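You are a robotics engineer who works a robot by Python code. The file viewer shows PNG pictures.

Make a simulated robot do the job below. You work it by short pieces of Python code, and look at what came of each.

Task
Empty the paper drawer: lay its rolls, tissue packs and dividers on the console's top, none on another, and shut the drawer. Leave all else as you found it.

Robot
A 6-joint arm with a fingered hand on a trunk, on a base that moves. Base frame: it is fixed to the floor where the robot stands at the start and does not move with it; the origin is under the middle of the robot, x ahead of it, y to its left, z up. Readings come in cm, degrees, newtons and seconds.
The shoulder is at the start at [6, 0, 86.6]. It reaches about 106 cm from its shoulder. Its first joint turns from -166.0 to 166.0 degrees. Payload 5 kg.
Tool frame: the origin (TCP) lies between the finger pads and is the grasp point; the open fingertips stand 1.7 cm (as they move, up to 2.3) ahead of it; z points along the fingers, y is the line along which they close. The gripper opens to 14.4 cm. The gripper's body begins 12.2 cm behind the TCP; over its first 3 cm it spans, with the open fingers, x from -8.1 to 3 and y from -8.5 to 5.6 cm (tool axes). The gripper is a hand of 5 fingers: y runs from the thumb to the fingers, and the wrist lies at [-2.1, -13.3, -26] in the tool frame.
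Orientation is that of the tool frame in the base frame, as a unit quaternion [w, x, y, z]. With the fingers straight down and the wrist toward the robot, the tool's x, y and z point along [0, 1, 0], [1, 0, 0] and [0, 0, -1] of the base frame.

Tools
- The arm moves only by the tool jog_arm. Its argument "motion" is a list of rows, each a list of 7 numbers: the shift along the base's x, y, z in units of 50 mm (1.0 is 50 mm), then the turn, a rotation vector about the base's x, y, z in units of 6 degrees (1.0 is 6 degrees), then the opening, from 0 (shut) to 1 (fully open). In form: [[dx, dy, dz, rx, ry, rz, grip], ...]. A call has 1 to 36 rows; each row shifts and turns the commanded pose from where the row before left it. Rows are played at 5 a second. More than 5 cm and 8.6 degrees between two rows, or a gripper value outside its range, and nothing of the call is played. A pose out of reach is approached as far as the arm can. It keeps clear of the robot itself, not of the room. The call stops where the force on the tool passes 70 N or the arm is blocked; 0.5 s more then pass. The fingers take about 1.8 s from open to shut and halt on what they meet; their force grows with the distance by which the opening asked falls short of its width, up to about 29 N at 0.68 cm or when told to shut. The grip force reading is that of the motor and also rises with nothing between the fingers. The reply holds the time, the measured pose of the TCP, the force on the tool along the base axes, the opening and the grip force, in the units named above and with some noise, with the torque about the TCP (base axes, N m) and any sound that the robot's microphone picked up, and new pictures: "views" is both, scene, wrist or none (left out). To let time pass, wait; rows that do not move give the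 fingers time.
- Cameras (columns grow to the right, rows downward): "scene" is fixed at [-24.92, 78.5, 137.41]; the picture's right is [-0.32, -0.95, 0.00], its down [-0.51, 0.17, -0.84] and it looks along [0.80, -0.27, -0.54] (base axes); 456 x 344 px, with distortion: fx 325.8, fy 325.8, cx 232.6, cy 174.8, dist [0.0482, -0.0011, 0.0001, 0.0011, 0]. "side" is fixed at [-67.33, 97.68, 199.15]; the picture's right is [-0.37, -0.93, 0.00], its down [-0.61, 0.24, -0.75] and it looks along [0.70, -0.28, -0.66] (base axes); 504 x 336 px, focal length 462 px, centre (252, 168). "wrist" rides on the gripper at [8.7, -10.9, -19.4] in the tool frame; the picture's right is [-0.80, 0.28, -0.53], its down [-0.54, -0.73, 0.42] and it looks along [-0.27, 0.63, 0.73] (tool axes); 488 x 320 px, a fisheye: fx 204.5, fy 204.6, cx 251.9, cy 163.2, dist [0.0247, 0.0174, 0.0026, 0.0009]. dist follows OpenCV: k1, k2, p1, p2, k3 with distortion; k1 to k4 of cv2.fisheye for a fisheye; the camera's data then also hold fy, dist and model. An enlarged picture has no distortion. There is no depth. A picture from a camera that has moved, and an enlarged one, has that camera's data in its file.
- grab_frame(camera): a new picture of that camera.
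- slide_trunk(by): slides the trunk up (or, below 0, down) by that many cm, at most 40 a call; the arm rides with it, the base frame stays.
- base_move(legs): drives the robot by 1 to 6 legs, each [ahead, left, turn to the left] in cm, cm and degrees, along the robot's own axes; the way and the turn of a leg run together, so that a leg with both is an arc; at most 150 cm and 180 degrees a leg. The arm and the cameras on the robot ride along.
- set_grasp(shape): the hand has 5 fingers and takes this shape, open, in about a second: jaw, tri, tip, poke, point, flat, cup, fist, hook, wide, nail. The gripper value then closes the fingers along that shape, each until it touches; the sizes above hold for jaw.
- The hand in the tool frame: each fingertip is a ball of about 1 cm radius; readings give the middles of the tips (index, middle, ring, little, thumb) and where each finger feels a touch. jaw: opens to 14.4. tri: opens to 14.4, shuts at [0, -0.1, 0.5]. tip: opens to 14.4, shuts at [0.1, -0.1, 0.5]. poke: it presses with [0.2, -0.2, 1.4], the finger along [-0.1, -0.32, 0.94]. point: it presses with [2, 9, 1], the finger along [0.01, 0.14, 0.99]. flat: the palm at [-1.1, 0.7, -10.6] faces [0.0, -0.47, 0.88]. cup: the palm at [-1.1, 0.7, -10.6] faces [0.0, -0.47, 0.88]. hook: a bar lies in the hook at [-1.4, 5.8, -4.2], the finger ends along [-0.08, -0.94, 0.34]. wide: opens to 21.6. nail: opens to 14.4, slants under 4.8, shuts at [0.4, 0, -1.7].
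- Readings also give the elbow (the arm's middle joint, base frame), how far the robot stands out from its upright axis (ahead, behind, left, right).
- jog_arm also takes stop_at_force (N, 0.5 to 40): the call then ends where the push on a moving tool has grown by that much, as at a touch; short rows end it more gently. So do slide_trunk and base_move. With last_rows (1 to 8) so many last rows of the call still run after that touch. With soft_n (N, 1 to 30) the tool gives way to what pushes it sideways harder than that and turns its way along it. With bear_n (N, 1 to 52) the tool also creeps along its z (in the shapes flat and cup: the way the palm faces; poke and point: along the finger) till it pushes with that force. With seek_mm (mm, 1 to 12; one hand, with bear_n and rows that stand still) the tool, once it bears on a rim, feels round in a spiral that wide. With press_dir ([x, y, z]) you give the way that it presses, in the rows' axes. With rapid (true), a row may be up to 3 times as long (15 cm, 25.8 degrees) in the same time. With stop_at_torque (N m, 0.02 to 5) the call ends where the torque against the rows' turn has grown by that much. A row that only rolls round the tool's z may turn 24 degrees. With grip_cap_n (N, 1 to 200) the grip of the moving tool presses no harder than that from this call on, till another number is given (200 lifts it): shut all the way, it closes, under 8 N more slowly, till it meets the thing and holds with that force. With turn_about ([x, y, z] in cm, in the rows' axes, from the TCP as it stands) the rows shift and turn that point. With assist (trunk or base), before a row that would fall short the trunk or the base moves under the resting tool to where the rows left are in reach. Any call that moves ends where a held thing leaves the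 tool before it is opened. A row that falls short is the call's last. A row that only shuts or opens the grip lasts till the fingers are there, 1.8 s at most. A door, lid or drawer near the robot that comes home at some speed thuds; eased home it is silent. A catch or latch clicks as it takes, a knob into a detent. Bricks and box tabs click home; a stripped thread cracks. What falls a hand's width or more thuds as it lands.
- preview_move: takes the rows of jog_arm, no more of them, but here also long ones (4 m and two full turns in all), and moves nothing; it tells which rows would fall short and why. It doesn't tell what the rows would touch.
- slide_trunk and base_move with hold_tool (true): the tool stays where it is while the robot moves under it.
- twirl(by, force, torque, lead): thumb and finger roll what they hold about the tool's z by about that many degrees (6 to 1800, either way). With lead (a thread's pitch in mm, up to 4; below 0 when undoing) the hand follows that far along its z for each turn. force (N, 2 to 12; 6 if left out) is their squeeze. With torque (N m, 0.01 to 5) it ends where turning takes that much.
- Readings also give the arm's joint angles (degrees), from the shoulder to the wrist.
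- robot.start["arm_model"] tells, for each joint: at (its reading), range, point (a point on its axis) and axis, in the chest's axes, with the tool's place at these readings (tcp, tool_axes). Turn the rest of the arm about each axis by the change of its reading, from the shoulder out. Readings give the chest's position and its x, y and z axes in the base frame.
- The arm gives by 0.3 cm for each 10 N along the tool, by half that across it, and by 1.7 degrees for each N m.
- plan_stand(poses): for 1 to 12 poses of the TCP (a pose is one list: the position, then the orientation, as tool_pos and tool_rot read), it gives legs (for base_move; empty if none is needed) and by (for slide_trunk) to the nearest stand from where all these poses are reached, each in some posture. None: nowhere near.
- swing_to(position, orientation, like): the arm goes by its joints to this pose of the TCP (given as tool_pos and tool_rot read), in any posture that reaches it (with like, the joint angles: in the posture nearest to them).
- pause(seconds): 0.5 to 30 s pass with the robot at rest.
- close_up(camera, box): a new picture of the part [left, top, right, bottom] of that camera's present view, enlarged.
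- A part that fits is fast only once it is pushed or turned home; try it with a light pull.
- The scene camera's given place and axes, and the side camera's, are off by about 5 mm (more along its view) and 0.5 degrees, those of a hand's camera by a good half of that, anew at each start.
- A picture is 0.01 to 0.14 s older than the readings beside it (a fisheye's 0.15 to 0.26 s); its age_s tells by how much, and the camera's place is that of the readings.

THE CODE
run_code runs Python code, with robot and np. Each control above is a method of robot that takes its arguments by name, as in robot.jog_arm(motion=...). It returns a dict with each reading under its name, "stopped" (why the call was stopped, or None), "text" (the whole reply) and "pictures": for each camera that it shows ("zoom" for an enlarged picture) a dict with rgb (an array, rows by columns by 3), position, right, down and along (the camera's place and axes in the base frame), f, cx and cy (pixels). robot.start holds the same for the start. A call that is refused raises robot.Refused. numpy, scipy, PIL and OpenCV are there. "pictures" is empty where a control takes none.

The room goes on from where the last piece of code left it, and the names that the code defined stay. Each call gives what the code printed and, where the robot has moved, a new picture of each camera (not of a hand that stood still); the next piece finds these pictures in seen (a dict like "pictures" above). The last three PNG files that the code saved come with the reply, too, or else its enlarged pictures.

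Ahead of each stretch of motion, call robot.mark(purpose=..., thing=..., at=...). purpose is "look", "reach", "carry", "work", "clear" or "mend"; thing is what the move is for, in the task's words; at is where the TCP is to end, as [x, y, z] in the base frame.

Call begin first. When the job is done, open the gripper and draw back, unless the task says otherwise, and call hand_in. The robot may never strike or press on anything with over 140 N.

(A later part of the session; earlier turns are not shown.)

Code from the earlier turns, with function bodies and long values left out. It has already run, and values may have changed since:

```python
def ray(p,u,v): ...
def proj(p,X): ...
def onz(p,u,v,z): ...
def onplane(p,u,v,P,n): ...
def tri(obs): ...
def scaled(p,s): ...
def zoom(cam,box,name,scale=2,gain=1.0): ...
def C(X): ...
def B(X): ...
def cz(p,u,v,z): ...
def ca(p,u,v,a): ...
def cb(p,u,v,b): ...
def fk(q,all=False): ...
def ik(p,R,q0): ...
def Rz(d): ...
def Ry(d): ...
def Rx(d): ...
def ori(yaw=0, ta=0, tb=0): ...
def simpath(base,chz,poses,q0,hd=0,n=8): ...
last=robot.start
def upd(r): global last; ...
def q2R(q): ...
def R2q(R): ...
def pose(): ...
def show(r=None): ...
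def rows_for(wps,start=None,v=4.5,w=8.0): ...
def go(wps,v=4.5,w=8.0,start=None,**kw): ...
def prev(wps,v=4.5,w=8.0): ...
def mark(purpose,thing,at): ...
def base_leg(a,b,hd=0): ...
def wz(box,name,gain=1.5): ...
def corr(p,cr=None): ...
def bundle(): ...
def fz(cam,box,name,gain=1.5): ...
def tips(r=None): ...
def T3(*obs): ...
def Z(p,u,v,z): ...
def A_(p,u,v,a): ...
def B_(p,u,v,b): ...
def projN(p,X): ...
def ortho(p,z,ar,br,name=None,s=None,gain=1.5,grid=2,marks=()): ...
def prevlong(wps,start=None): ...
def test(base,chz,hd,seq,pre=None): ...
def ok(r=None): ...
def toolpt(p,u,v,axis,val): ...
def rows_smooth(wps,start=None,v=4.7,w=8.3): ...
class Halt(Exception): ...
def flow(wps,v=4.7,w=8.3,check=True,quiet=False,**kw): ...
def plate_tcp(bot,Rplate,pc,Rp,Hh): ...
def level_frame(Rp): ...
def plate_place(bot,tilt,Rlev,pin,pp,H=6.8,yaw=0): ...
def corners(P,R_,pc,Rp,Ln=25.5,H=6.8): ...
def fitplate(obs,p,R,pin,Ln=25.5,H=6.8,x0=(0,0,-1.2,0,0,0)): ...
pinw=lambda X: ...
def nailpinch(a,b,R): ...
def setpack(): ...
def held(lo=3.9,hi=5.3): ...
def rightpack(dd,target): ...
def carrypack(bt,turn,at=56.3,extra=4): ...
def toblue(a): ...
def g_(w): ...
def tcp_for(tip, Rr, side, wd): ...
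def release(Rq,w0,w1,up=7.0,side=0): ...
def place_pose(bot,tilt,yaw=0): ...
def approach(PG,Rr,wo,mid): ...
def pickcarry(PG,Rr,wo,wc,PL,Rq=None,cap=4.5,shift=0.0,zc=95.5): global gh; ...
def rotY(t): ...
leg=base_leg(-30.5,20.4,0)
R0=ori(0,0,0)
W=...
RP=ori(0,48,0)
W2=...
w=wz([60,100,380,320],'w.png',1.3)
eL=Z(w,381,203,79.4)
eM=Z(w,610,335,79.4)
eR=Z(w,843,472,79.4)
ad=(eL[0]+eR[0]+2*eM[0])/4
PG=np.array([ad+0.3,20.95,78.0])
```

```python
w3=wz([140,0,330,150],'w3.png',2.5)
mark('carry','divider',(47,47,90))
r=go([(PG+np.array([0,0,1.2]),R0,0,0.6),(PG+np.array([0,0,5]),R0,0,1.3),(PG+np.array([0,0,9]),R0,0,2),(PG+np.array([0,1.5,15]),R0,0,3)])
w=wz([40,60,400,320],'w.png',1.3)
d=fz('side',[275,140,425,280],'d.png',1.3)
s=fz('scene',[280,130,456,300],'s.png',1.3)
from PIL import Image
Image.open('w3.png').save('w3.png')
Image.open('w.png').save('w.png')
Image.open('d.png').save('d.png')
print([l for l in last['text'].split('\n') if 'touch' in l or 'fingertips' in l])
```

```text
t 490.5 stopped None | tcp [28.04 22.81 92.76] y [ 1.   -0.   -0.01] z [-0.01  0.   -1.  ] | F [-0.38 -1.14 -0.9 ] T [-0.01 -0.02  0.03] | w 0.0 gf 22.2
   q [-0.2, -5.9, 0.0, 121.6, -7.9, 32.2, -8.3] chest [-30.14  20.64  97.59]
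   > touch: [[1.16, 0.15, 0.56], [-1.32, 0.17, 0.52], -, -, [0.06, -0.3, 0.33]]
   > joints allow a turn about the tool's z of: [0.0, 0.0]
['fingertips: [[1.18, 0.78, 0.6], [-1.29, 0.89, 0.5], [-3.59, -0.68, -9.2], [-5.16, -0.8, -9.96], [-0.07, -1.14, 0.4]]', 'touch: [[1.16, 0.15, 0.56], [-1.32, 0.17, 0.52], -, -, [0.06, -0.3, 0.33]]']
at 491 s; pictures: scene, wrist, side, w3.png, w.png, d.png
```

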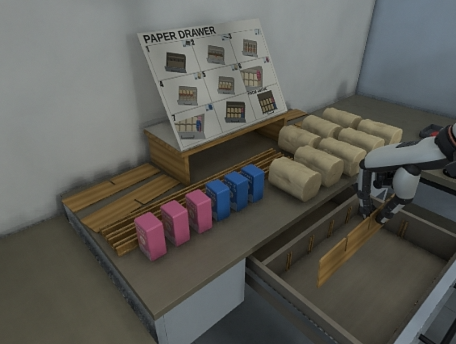

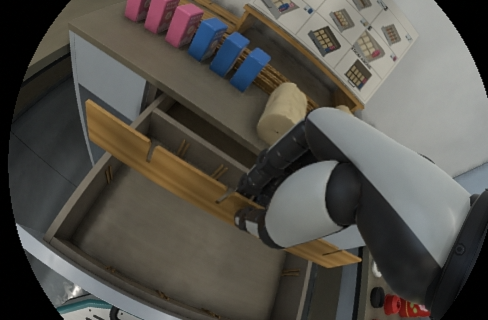

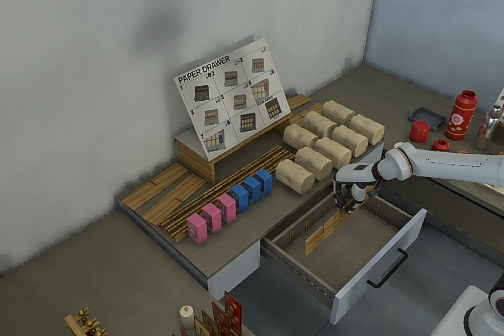

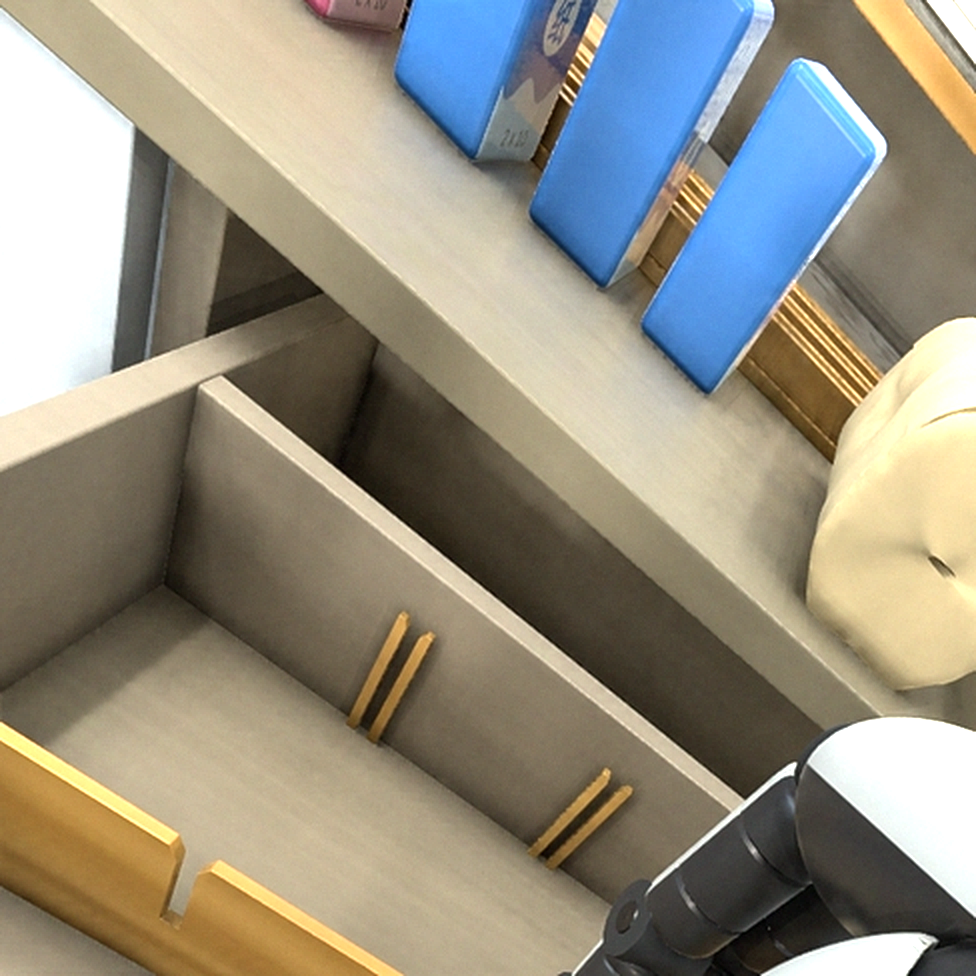

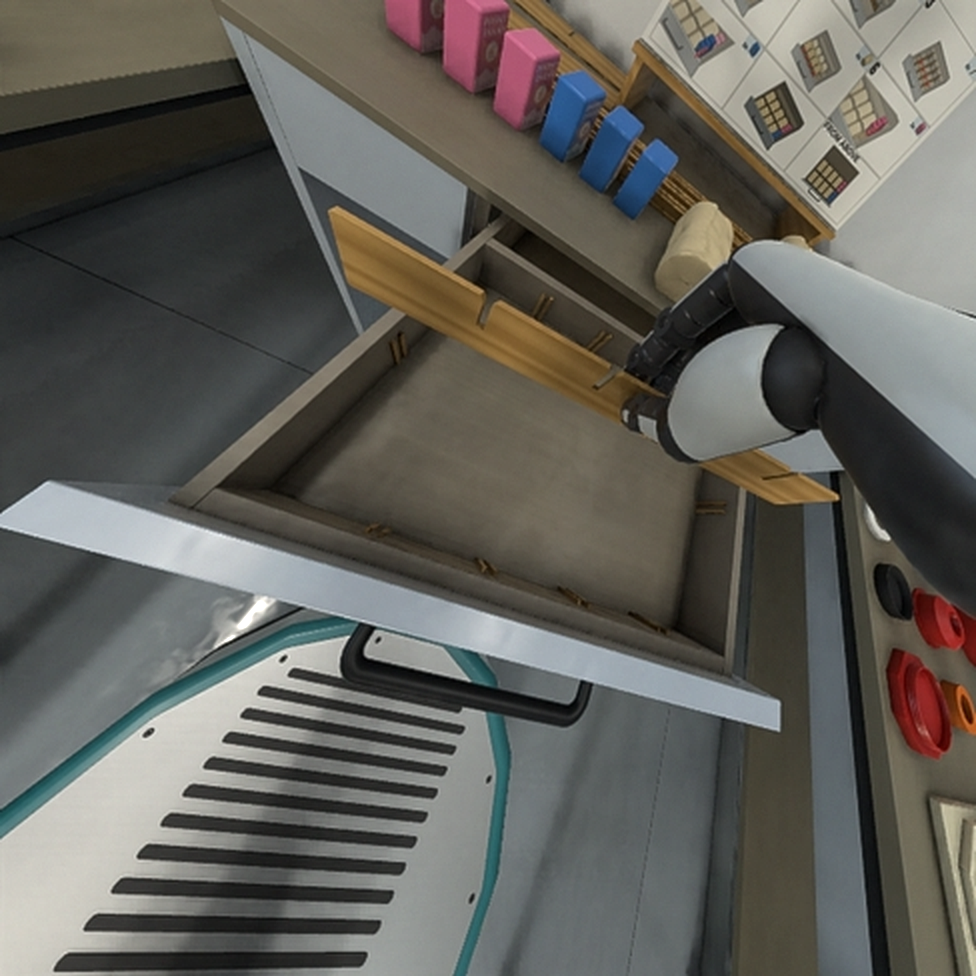

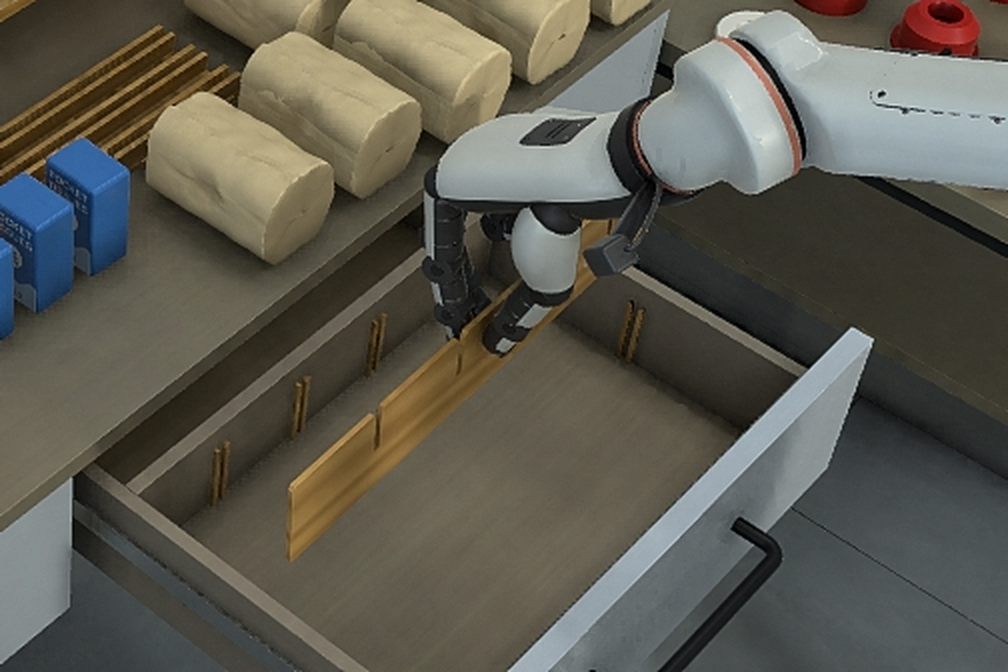

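```python
p,R=pose()
lt,e=T3((w,333,208),(d,290,488)); print(lt,e,(R.T@(lt-p)).round(2))
lb,e=T3((w,347,282),(d,289,560)); print(lb,e,(R.T@(lb-p)).round(2))
for z in (92.5,93,93.5,94,94.5,95):
    X=Z(w,838,497,z); print(z,X.round(2),np.linalg.norm(X-lt).round(2),(R.T@(X-p)).round(2))
for z in (86,86.5,87,87.5,88):
    X=Z(w,777,502,z); print(z,X.round(2),np.linalg.norm(X-lb).round(2),(R.T@(X-p)).round(2))
for u,v in [(634,219),(613,203),(604,193),(580,175),(562,162),(540,145),(521,130),(493,110),(474,93),(443,70),(421,53),(386,27),(216,10)]:
    print(Z(w,u,v,86).round(1),end=' ')
d5=fz('side',[165,150,325,290],'d.png',1.2)
o=ortho(d5,86.0,(40,62),(18,72),'o.png',grid=2)
```

```text
[27.39 43.34 93.89] [0.13, 0.13] [20.54 -0.7  -1.05]
[26.76 43.35 87.41] [0.17, 0.17] [20.53 -1.27  5.43]
92.5 [29.35 -1.07 92.5 ] 44.47 [-23.87   1.35   0.17]
93 [29.04 -0.22 93.  ] 43.61 [-23.03   1.04  -0.33]
93.5 [28.74  0.62 93.5 ] 42.75 [-22.18   0.73  -0.82]
94 [28.43  1.46 94.  ] 41.89 [-21.34   0.41  -1.32]
94.5 [28.12  2.3  94.5 ] 41.05 [-20.5    0.1   -1.81]
95 [27.81  3.15 95.  ] 40.21 [-19.65  -0.22  -2.3 ]
86 [28.57 -0.28 86.  ] 43.7 [-23.11   0.63   6.68]
86.5 [28.36  0.33 86.5 ] 43.06 [-22.5    0.41   6.18]
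87 [28.14  0.94 87.  ] 42.44 [-21.88   0.19   5.68]
87.5 [27.93  1.56 87.5 ] 41.82 [-21.27  -0.03   5.19]
88 [27.72  2.17 88.  ] 41.2 [-20.66  -0.25   4.69]
[54.  29.6 86. ] [54. 33. 86.] [54.5 34.7 86. ] [54.3 38.4 86. ] [54.1 41.  86. ] [54.  44.1 86. ] [54.1 46.7 86. ] [53.7 50.2 86. ] [54.1 52.8 86. ] [53.8 56.4 86. ] [53.8 58.9 86. ] [53.6 62.5 86. ] [41.3 65.9 86. ]
at 491 s; pictures: d.png, o.png
```

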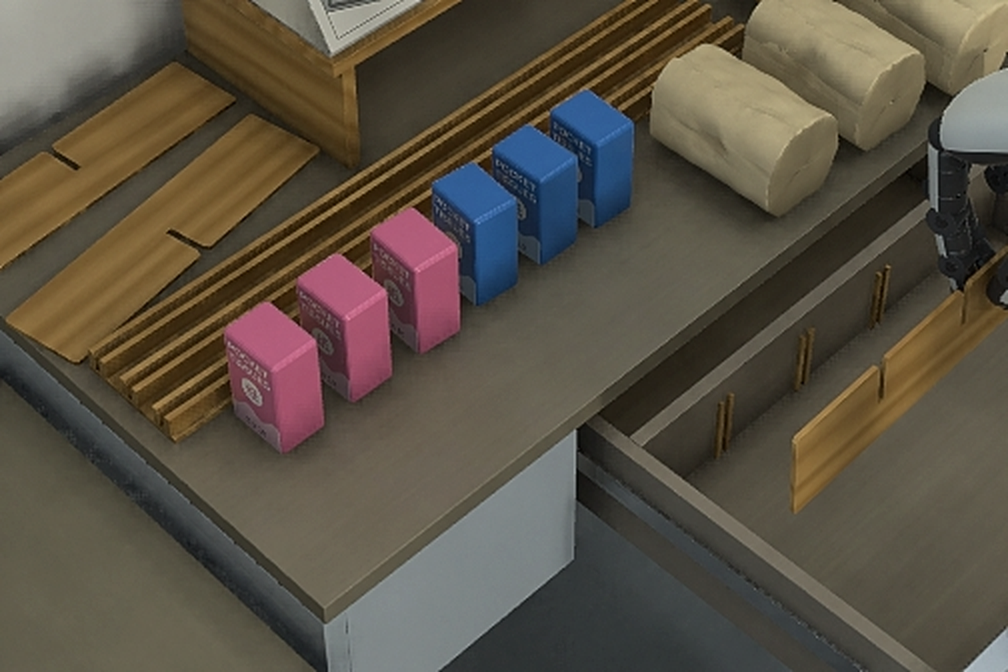

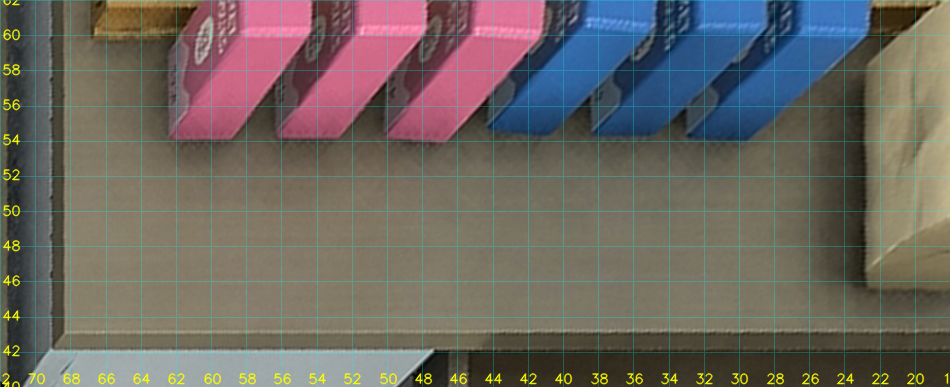

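```python
CT=np.array([[20.54,-0.7,-1.15],[20.53,-1.25,5.7],[-20.7,0.15,-1.75],[-20.75,-0.25,5.1]])
ex=(CT[0]+CT[1]-CT[2]-CT[3]); ex/=np.linalg.norm(ex)
ez=(CT[1]+CT[3]-CT[0]-CT[2]); ez-=ex*(ex@ez); ez/=np.linalg.norm(ez)
ey=np.cross(ez,ex)
Rpt=np.column_stack([ex,ey,ez]); ct=CT.mean(0)
PT,RT=place_pose((51.4,47.0,86.2),46,0)
print(PT.round(1),(PT+RT@np.array([-2.1,-13.3,-26])).round(1),(PT+RT@np.array([8.7,-10.9,-19.4])).round(1))
for c in CT: print((PT+RT@c).round(1))
W=[((29,33,95.5),ori(0,10,0),0),((36,46,96),ori(0,34,0),0),(PT+np.array([-3.5,0.6,4.5]),RT,0,3),(PT+np.array([-0.6,0.2,1.6]),RT,0,1.6)]
prev(W+[(PT,RT,0)])
mark('carry','divider',PT)
r=flow(W)
w=wz([40,60,400,320],'w.png',1.3)
d=fz('side',[175,150,345,300],'d.png',1.3)
s=fz('scene',[120,150,340,330],'s.png',1.3)
```

```text
[47.7 47.1 90.3] [19.2 44.9 96.8] [25.9 55.7 94.7]
[46.4 67.6 91. ]
[51.3 67.7 86.2]
[46.4 26.3 91. ]
[51.4 26.4 86.3]
14 every row is in reach
fingertips at the last pose, as now bent (base frame): [[25.8, 63.2, 90.6], [26.7, 61.0, 90.7], [19.9, 55.3, 95.6], [19.9, 53.6, 96.0], [25.0, 61.6, 89.3]]
t 494.6 stopped None | tcp [47.02 46.89 91.82] y [ 0.64 -0.02  0.77] z [ 0.77  0.01 -0.64] | F [-0.16  0.39 -1.4 ] T [0.01 0.01 0.02] | w 0.0 gf 21.3
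   q [-29.6, 27.2, 0.0, 112.9, -159.4, 62.8, 141.5] chest [-30.14  20.63  97.68]
   > touch: [[1.24, 0.05, 0.7], [-1.25, 0.18, 0.5], -, -, [-0.04, -0.18, 0.53]]
   > joints allow a turn about the tool's z of: [150.0, 0.0]
at 495 s; pictures: scene, wrist, side, w.png, d.png, s.png
```

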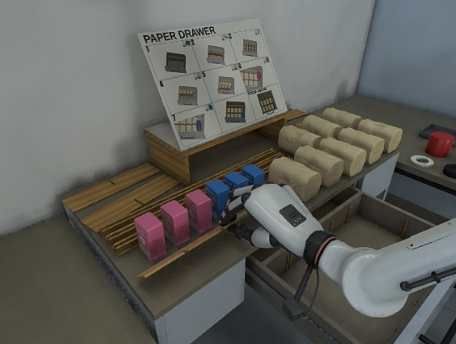

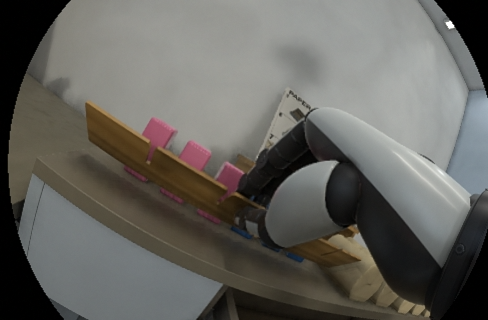

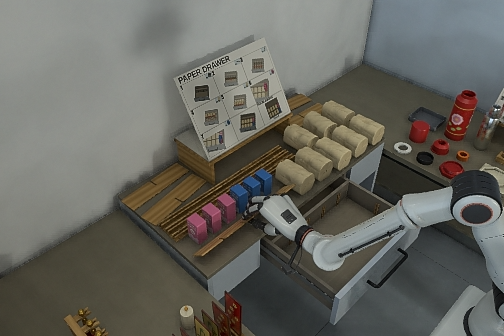

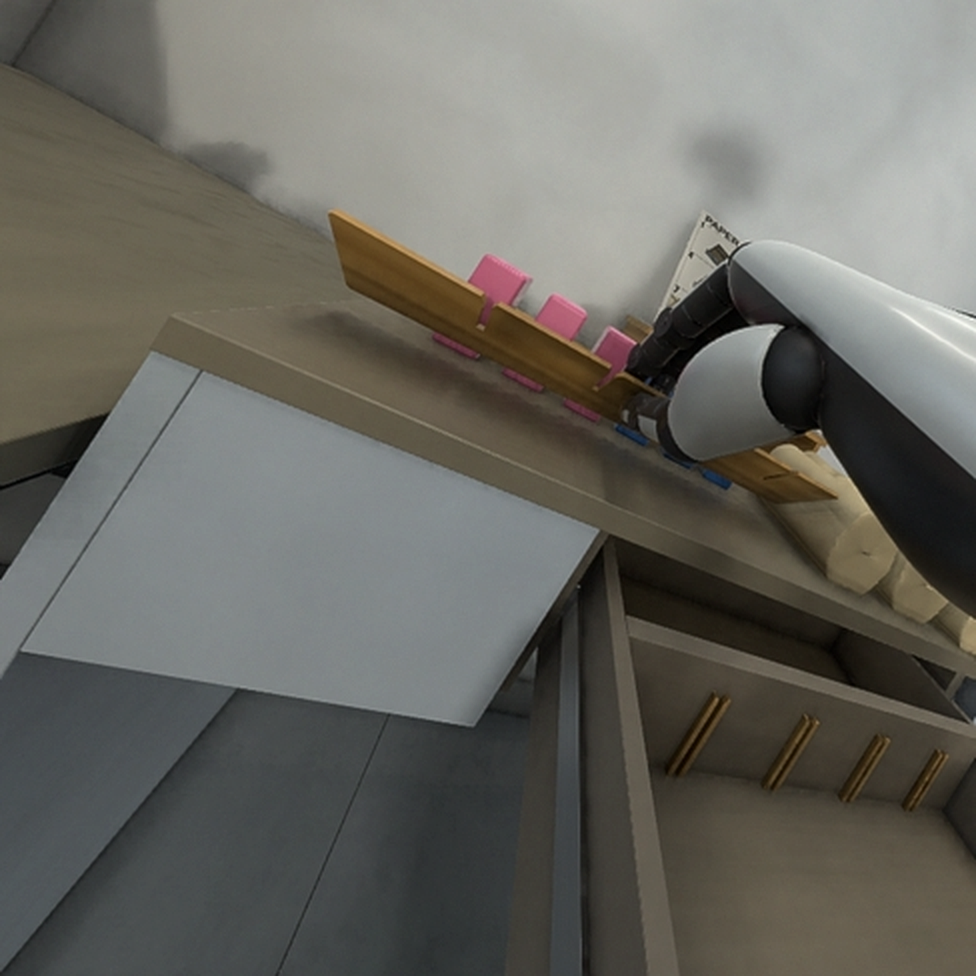

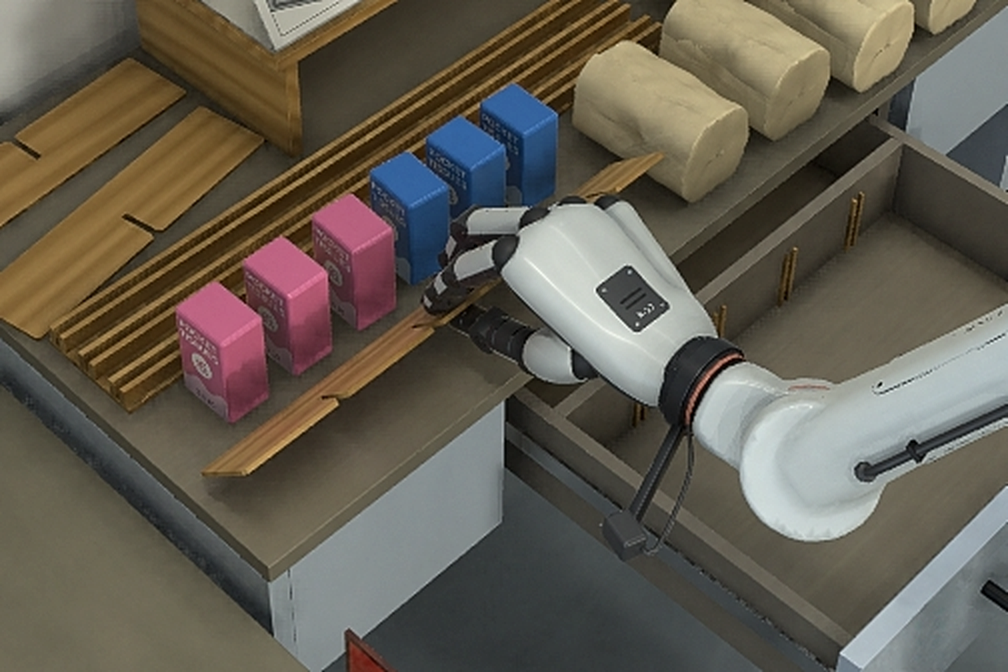

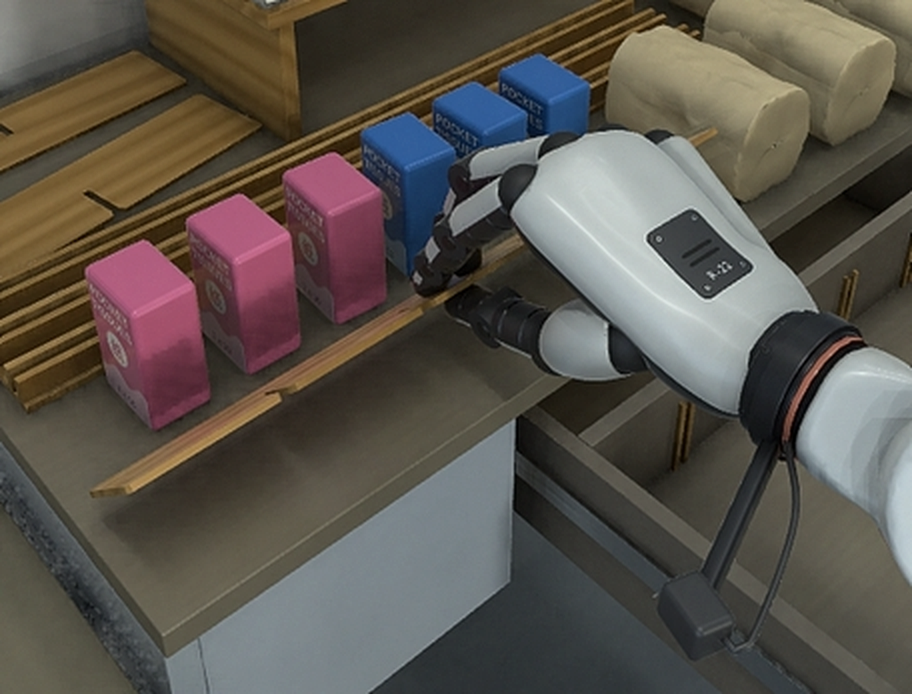

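```python
p,R=pose()
lt,e=T3((w,333,210),(d,245,472),(s,128,491)); print(lt,e)
lb,e=T3((w,347,285),(d,204,474),(s,92,493)); print(lb,e)
rt,e=T3((w,837,497),(d,661,155),(s,715,131)); print(rt,e)
rb=rt+(lb-lt); print(rb)
mb=(lb+rb)/2
sh=np.array([51.5,47.0,86.0])-mb; print('shift',sh)
assert abs(sh[0])<1.6 and abs(sh[1])<1 and -2.4<sh[2]<-1.0
P2=p+sh+np.array([0,0,-0.2])
rel=lambda q:[(q+np.array([-0.1,0,-0.1]),RT,g_(1.0)),(q+np.array([-0.35,0,-0.45]),RT,g_(1.7)),(q+np.array([-0.8,0,-1.0]),RT,g_(1.7),0.35),(q+np.array([-4.4,0,0.7]),RT,g_(1.7),0.8),(q+np.array([-8,-1,5]),ori(0,40,0),g_(1.7),2.5)]
prev([(P2,RT,0)]+rel(P2))
mark('carry','divider',P2)
r=go([(p+sh+np.array([0,0,0.7]),RT,0,0.6),(P2,RT,0,0.3)],stop_at_force=2.2)
```

```text
[45.82 67.45 92.5 ] [0.12, 0.14, 0.03]
[50.65 67.45 87.86] [0.3, 0.17, 0.14]
[46.39 25.88 92.67] [0.23, 0.21, 0.05]
[51.22 25.88 88.03]
shift [ 0.56  0.34 -1.94]
14 every row is in reach
fingertips at the last pose, as now bent (base frame): [[18.6, 59.6, 94.9], [19.6, 57.4, 95.0], [13.7, 52.3, 101.5], [13.7, 50.6, 102.0], [17.7, 57.8, 93.8]]
t 496.2 stopped None | tcp [47.54 47.24 89.9 ] y [ 0.64 -0.03  0.77] z [ 0.77  0.02 -0.64] | F [-0.64  0.28  1.1 ] T [-0.   -0.03  0.02] | w 0.0 gf 21.6
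   q [-29.6, 30.1, 0.0, 111.7, -160.4, 64.1, 142.6] chest [-30.15  20.63  97.68]
   > touch: [[1.16, 0.08, 0.56], [-1.34, 0.19, 0.44], -, -, [0.0, -0.23, 0.35]]
   > joints allow a turn about the tool's z of: [150.0, 0.0]
at 496 s; pictures: scene, wrist, side
```

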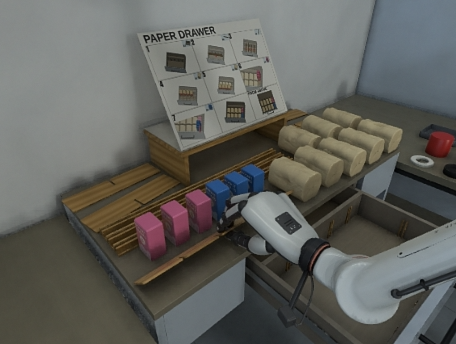

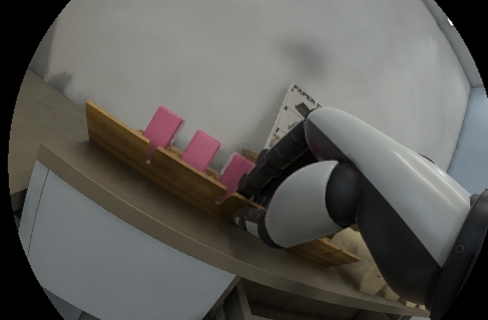

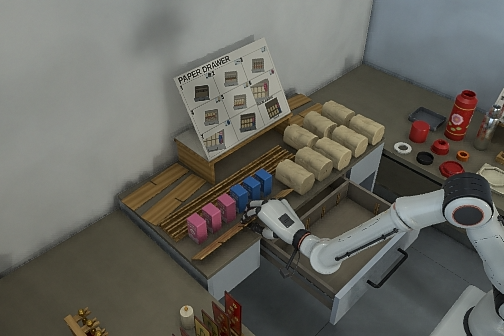

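```python
q,R=pose()
y=RT[:,1]; up=-(RT@ez)
W=[(q+y*0.3,RT,g_(1.0)),(q+y*0.5,RT,g_(1.5)),(q+y*0.4+up*1.0,RT,g_(1.5),0.6),(q+y*0.1+up*4.0,RT,g_(1.5),1.0),(q+np.array([-8,-1,6.5]),ori(0,42,0),g_(1.8),2.5)]
prev(W)
mark('clear','divider',W[-1][0])
r=go(W)
w=wz([40,60,400,320],'w.png',1.3)
d=fz('side',[175,150,345,300],'d.png',1.3)
s=fz('scene',[120,150,340,330],'s.png',1.3)
print([l for l in last['text'].split('\n') if 'sound' in l or 'heard' in l])
```

```text
10 every row is in reach
fingertips at the last pose, as now bent (base frame): [[18.6, 59.6, 96.4], [19.6, 57.4, 96.6], [13.4, 52.2, 102.8], [13.5, 50.5, 103.3], [17.7, 57.8, 95.3]]
t 498.7 stopped None | tcp [39.46 46.22 96.32] y [0.74 0.   0.67] z [ 0.67 -0.   -0.74] | F [0.3 0.2 0. ] T [ 0.03 -0.03 -0.01] | w 1.79 gf 0.1
   q [-33.2, 10.7, 0.0, 121.9, -140.8, 50.0, 130.3] chest [-30.18  20.63  97.68]
   > joints allow a turn about the tool's z of: [170.0, -20.0]
[]
at 499 s; pictures: scene, wrist, side, w.png, d.png, s.png
```

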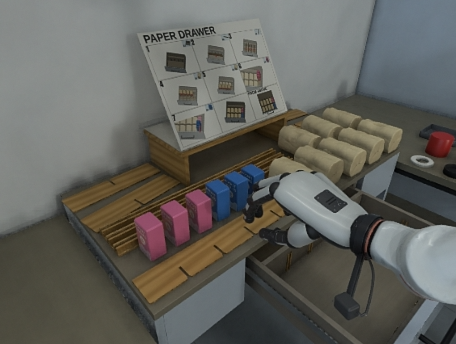

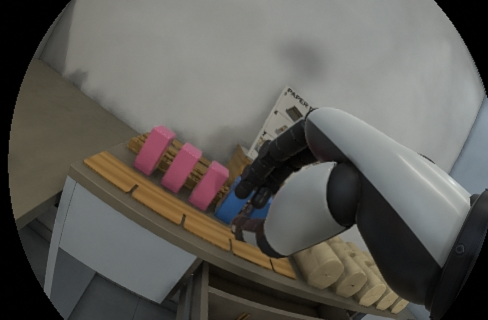

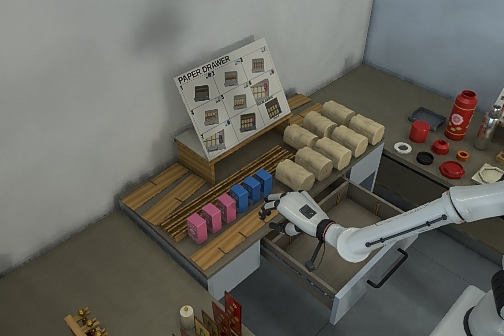

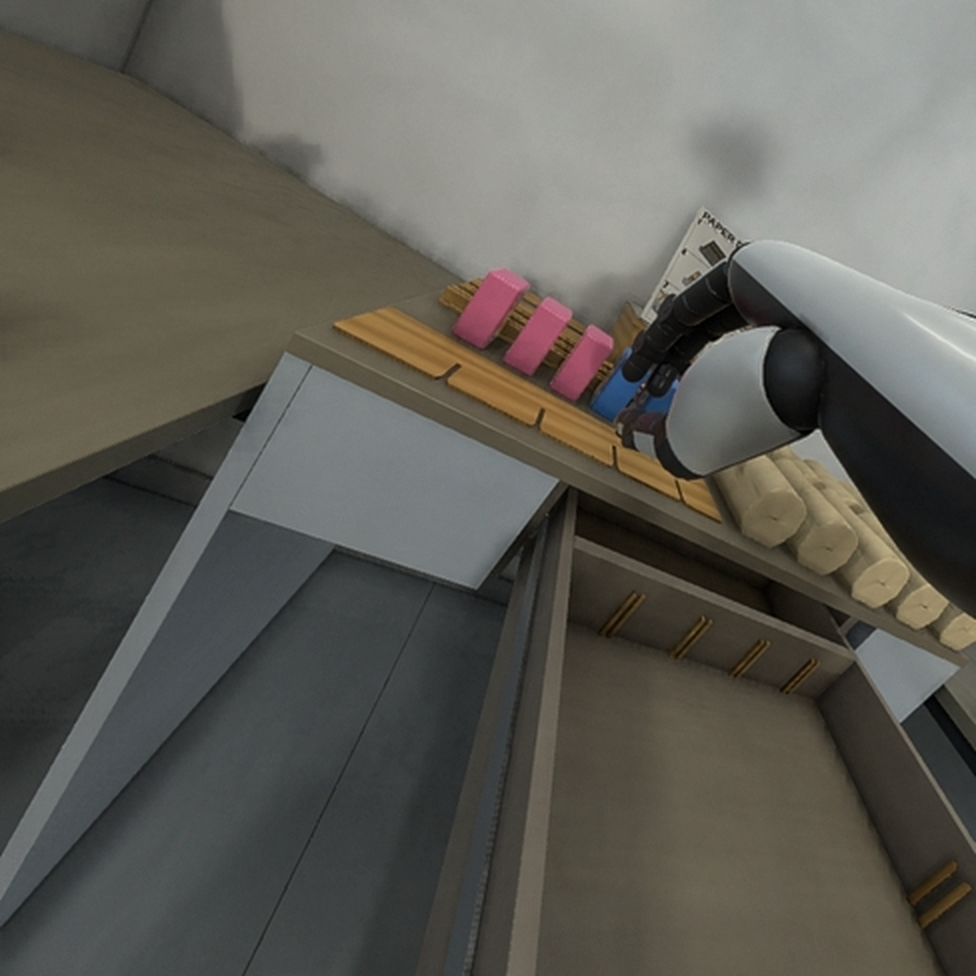

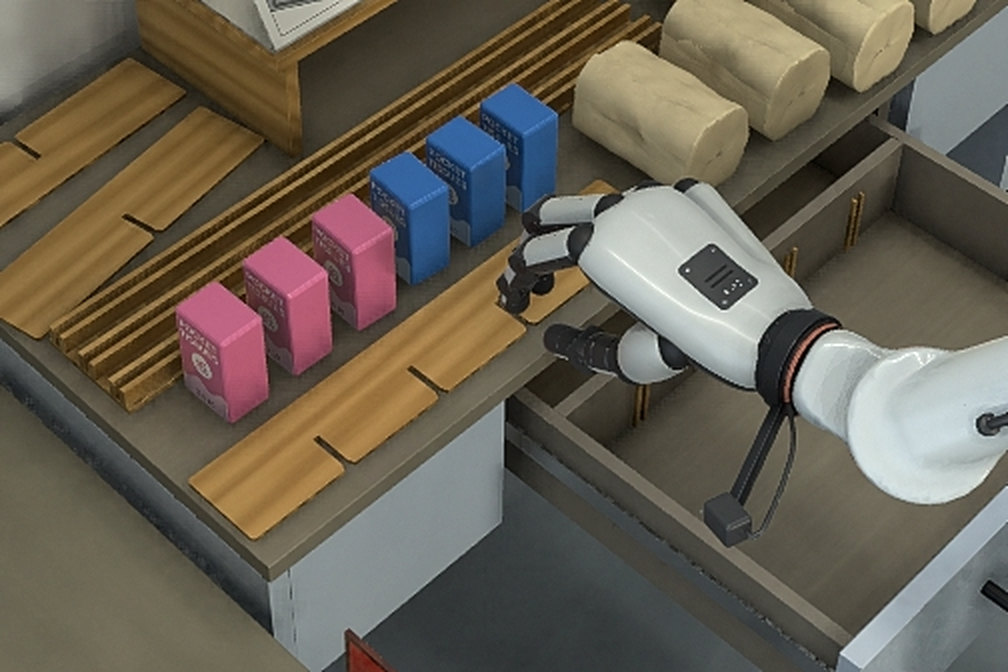

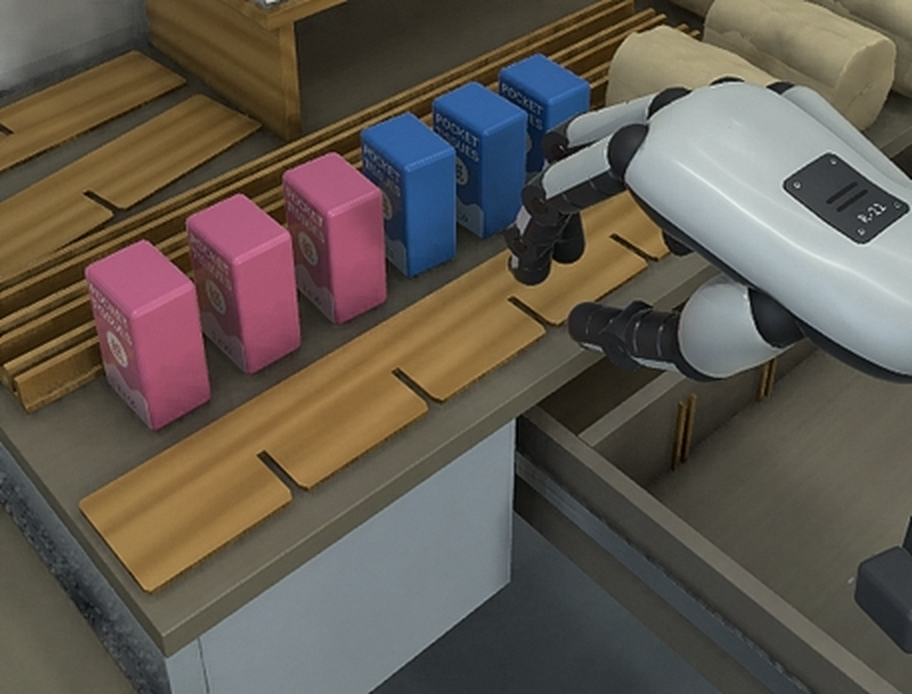

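```python
RH=Rz(0)@ori(180,35,0)
print(RH.round(2))
PH=np.array([8.0,21.0,77.1])
pre=PH-RH[:,2]*5.5
W=[((30,40,98),ori(-50,22,0),g_(2.2)),((16,28,95),ori(-120,18,0),g_(2.5)),(PH+np.array([-3.5,0,11]),ori(-174,33,0),g_(2.5)),(pre,RH,g_(2.5),2.5)]
prev(W)
prev(W+[(PH,RH,g_(2.5)),(PH+np.array([31.3,0,0]),RH,g_(2.5))])
print(pre, pre+RH@np.array([-2.1,-13.3,-26]))
```

```text
[[-0.   -0.82  0.57]
 [-1.    0.    0.  ]
 [-0.   -0.57 -0.82]]
26 would fall short: row 26 (row 26: joint 3 at its end (1 is at the shoulder); short by 2.3 cm and 2.0 degrees; the last pose is in reach with the trunk moved by -5.0 cm; with assist the robot looks for a place from which the rows are in reach)
fingertips at the last pose, as now bent (base frame): [[-4.4, 19.7, 80.1], [-5.3, 21.9, 80.1], [-8.5, 23.0, 88.7], [-9.5, 24.4, 89.5], [-2.0, 22.0, 82.5]]
35 would fall short: row 26 (row 26: joint 3 at its end (1 is at the shoulder); short by 2.3 cm and 2.0 degrees; another posture of the arm reaches the last pose; with assist the robot looks for a place from which the rows are in reach)
fingertips at the last pose, as now bent (base frame): [[27.3, 33.2, 75.6], [26.4, 35.5, 75.6], [23.2, 36.5, 84.2], [22.2, 38.0, 85.0], [29.7, 35.6, 78.0]]
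[ 4.85 21.   81.61] [  0.83  23.1  110.53]
at 499 s; pictures: scene, wrist, side
```

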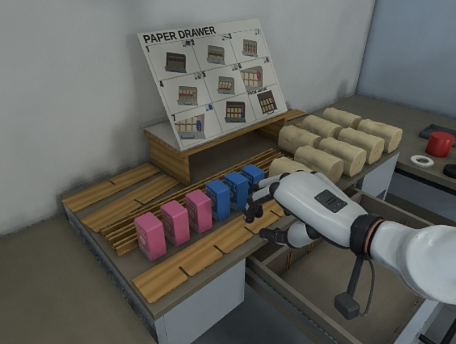

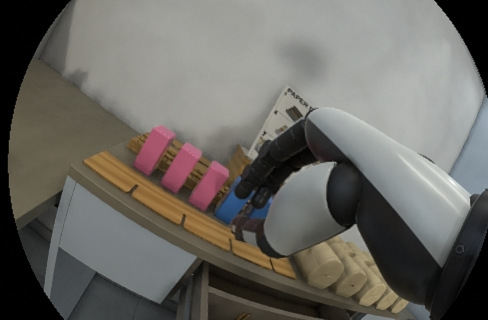

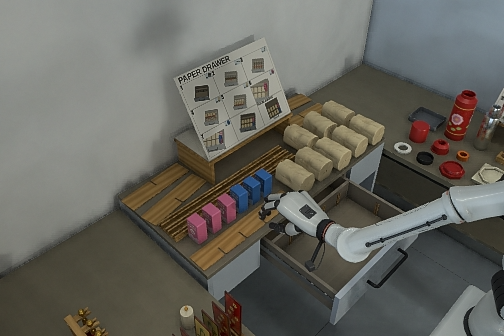

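```python
mark('reach','drawer',PH)
leg=base_leg(-36.0,20.4,0); print(leg)
r=upd(robot.base_move(legs=[leg])); show()
W=[((27,40,97),ori(-45,22,0),g_(2.2)),((15,28,94),ori(-120,18,0),g_(2.5)),(PH+np.array([-2.6,0,10]),ori(-174,33,0),g_(2.5)),(PH+np.array([-2.2,0,4.2]),RH,g_(2.5),2.5)]
prev(W+[(PH,RH,g_(2.5)),(PH+np.array([31.3,0,0]),RH,g_(2.5))])
r=flow(W,grip_cap_n=200)
w=wz([110,110,370,320],'w.png',1.5)
d=fz('side',[245,165,435,320],'d.png',1.6)
s=fz('scene',[230,170,400,290],'s.png',2.2)
```

```text
[-5.6186905902377, -0.15510744113750205, 0.09999999999999787]
t 499.8 stopped None | tcp [33.83 46.23 96.13] y [0.74 0.   0.67] z [ 0.67 -0.01 -0.74] | F [1.16 0.16 0.2 ] T [-0.05  0.01 -0.02] | w 1.79 gf 0.0
   q [-33.2, 10.8, 0.0, 121.7, -140.5, 49.8, 130.0] chest [-35.65  20.58  97.74]
36 every row is in reach
fingertips at the last pose, as now bent (base frame): [[27.1, 33.2, 75.7], [26.2, 35.4, 75.6], [23.0, 36.6, 84.2], [22.1, 38.0, 85.1], [29.5, 35.5, 78.0]]
t 506.3 stopped None | tcp [ 5.83 21.08 81.38] y [-0.82  0.   -0.57] z [ 0.57 -0.01 -0.82] | F [ 1.4  -0.28  0.6 ] T [-0.01  0.03 -0.02] | w 2.48 gf 0.0
   q [-5.2, -10.3, 0.0, 139.4, -16.8, 62.0, 168.7] chest [-35.71  20.54  97.61]
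   > joints allow a turn about the tool's z of: [70.0, -50.0]
at 506 s; pictures: scene, wrist, side, w.png, d.png, s.png
```

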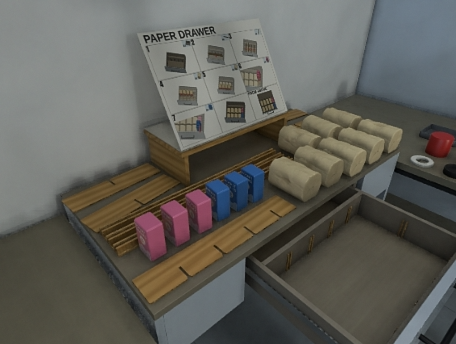

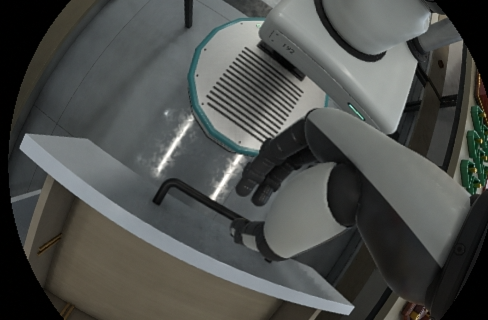

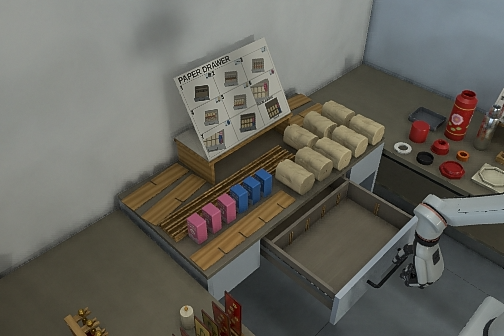

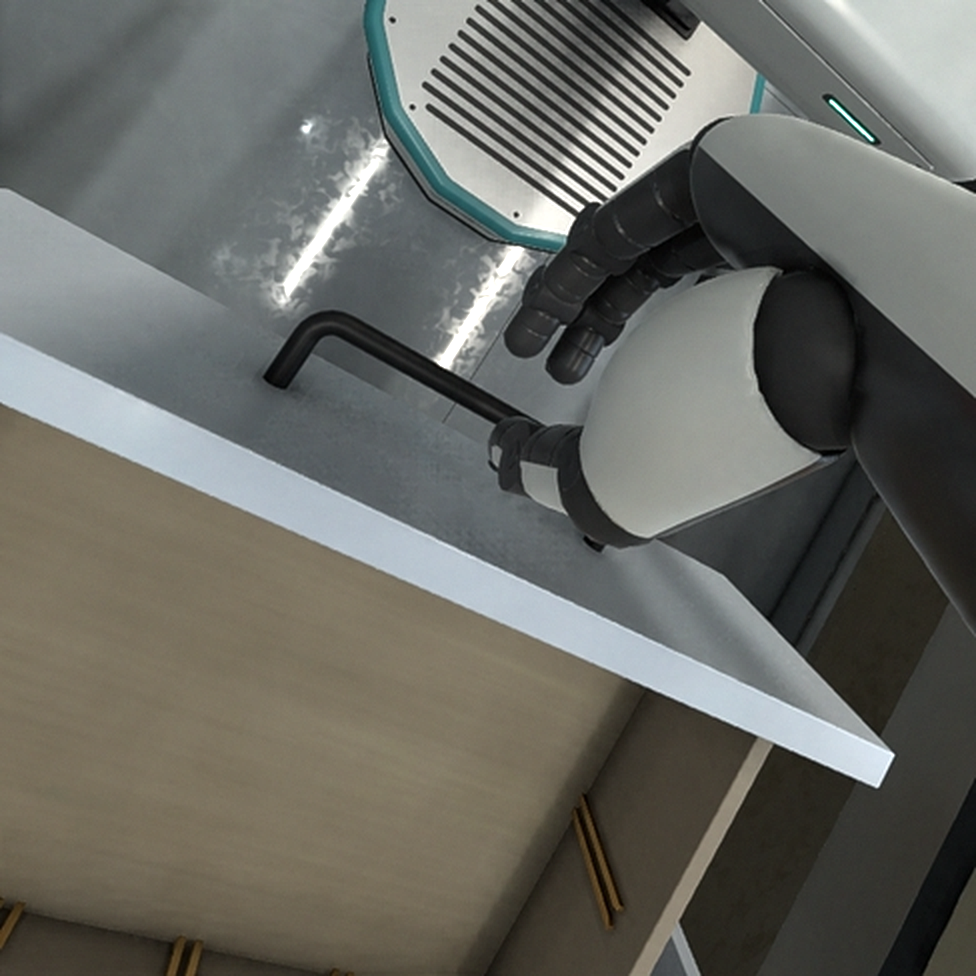

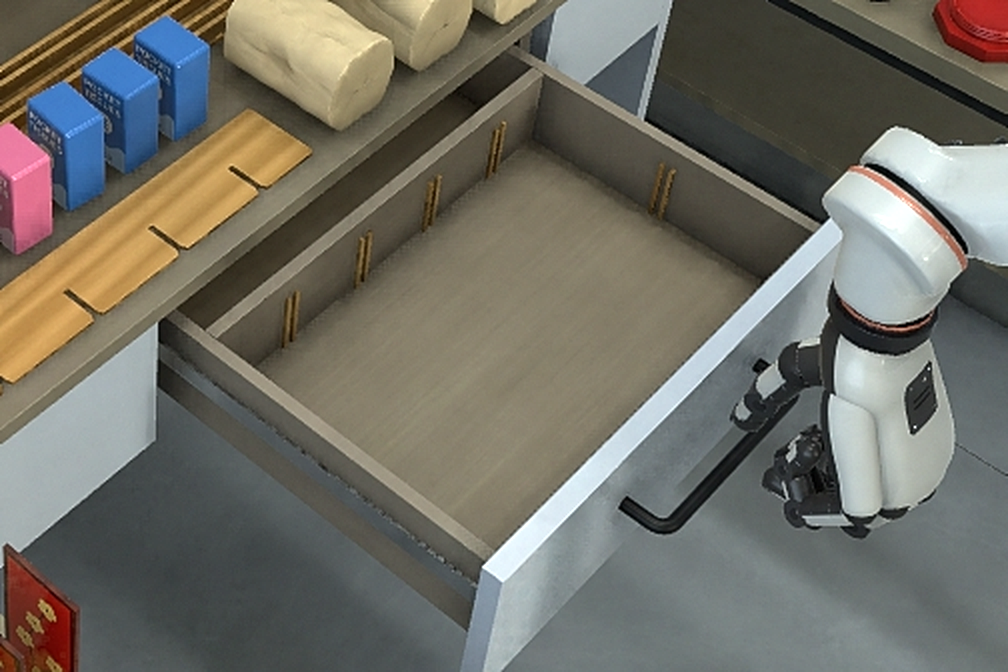

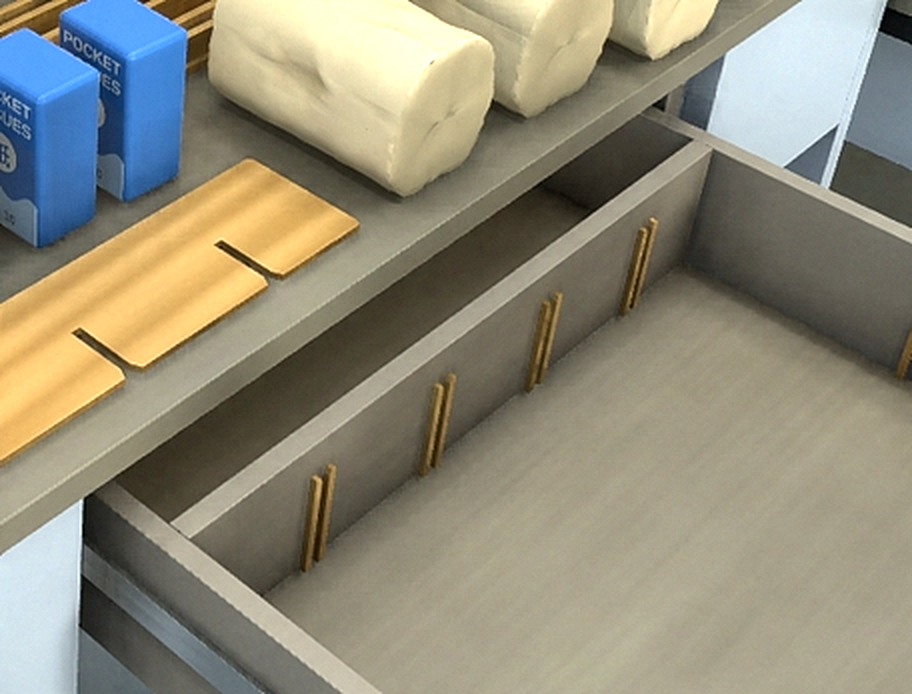

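```python
print(T3((w,277,381),(d,757,366)),T3((w,594,545),(d,623,504)))
print(Z(w,400,356,77.1),Z(w,480,401,77.1),Z(d,710,486,77.1))
print('panel top outer',Z(w,895,755,84.2),Z(w,300,483,84.2),T3((w,895,755),(d,500,583)))
for t in tips(): print(np.round(C(t),2))
```

```text
(array([11.67, 12.09, 76.95]), [0.07, 0.07]) (array([11.65, 30.06, 77.  ]), [0.03, 0.03])
[ 8.14 15.99 77.1 ] [ 8.11 20.44 77.1 ] [ 8.01 24.33 77.1 ]
panel top outer [11.53 45.12 84.2 ] [11.89 14.63 84.2 ] (array([11.77, 45.83, 83.82]), [0.06, 0.06])
[ 4.23 19.81 79.67]
[ 4.31 22.31 79.54]
[ 2.21 24.64 88.44]
[ 1.77 26.34 89.28]
[ 8.04 21.05 82.47]
at 506 s; pictures: none, as the robot has not moved
```

```python
PH=np.array([7.95,21.0,77.1])
mark('reach','drawer',PH)
r=go([(PH-RH[:,2]*2.0,RH,g_(2.5),1.4),(PH,RH,g_(2.4),0.7)])
r=go([(PH,RH,0),(PH,RH,0)],grip_cap_n=15)
print([l for l in last['text'].split('\n') if 'touch' in l])
assert last['gripper_width']>0.3
ea=np.array([1.0,0,0])
mark('work','drawer',PH+ea*31.25)
r=go([(PH+ea*0.8,RH,0,0.8),(PH+ea*2.4,RH,0,1.6),(PH+ea*24,RH,0,2.4),(PH+ea*27,RH,0,1.5),(PH+ea*28.5,RH,0,0.75)])
print(last['text'])
d=fz('side',[245,140,405,290],'d.png',1.4)
s=fz('scene',[220,130,420,330],'s.png',1.5)
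```

```text
t 507.9 stopped None | tcp [ 7.95 20.96 76.9 ] y [-0.82 -0.   -0.57] z [ 0.57  0.   -0.82] | F [-0.8  -0.09 -0.5 ] T [-0.02  0.02  0.04] | w 2.42 gf 0.0
   q [-4.4, -1.8, 0.0, 138.4, -13.7, 52.8, 170.0] chest [-35.69  20.53  97.61]
   > joints allow a turn about the tool's z of: [70.0, -20.0]
t 508.7 stopped None | tcp [ 7.92 20.89 77.23] y [-0.82 -0.   -0.58] z [ 0.58  0.   -0.82] | F [-1.9  -0.38  0.3 ] T [-0.02  0.03 -0.01] | w 0.55 gf 4.3
   q [-4.4, -2.2, 0.0, 138.4, -13.9, 53.2, 169.9] chest [-35.71  20.53  97.61]
   > touch: [[1.24, 0.66, 0.53], [-1.18, 0.57, 0.51], -, -, [-0.04, -0.55, 0.42]]
   > joints allow a turn about the tool's z of: [70.0, -20.0]
['touch: [[1.24, 0.66, 0.53], [-1.18, 0.57, 0.51], -, -, [-0.04, -0.55, 0.42]]']
t 510.2 stopped stopped in row 6: the held thing left the tool; the commanded pose is now the measured one | tcp [12.4  21.09 76.43] y [-0.82  0.01 -0.57] z [ 0.57 -0.   -0.82] | F [ 0.33 -1.01 -0.1 ] T [ 0.02 -0.06 -0.05] | w 0.52 gf 15.0
   q [-3.9, 5.6, 0.0, 130.7, -13.4, 53.6, 169.7] chest [-35.67  20.53  97.62]
   > touch: [[1.19, 1.04, -0.6], [-1.11, 0.79, -0.41], -, -, [0.02, 0.06, -0.61]]
   > joints allow a turn about the tool's z of: [100.0, -40.0]
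   > stopped in row 6: the held thing left the tool; the commanded pose is now the measured one
clock: 510.2
tool_pos: [3.09, 24.27, 76.43]
tool_rot: [-0.248, 0.794, -0.531, 0.163]
force: [0.7, -0.8, -0.1]
torque: [0.04, -0.05, -0.05]
gripper_width: 0.52
grasp_force: 15.0
shape: tri
fingertips: [[1.21, 1.08, 0.46], [-1.24, 0.75, 0.38], [-3.49, -0.71, -9.28], [-5.24, -0.77, -10.07], [0.1, -0.51, 0.08]]
touch: [[1.19, 1.04, -0.6], [-1.11, 0.79, -0.41], -, -, [0.02, 0.06, -0.61]]
joint angles: [-3.9, 5.6, 0.0, 130.7, -13.4, 53.6, 169.7]
elbow: [-29.13, 10.23, 132.61]
joints allow a turn about the tool's z of: [100.0, -40.0]
trunk travel left (down, up): [-38.5, 20.5]
robot x, y, heading: [-41.06, 4.68, 23.0]
stands out: [50.3, 31.9, 31.9, 31.9]
chest position: [-40.87, 4.82, 97.62]
chest axes: [[0.9197, 0.3925, -0.0006], [-0.3925, 0.9197, -0.0005], [0.0004, 0.0006, 1.0]]
stopped in row 6: the held thing left the tool; the commanded pose is now the measured one
at 510 s; pictures: scene, wrist, side, d.png, s.png
```

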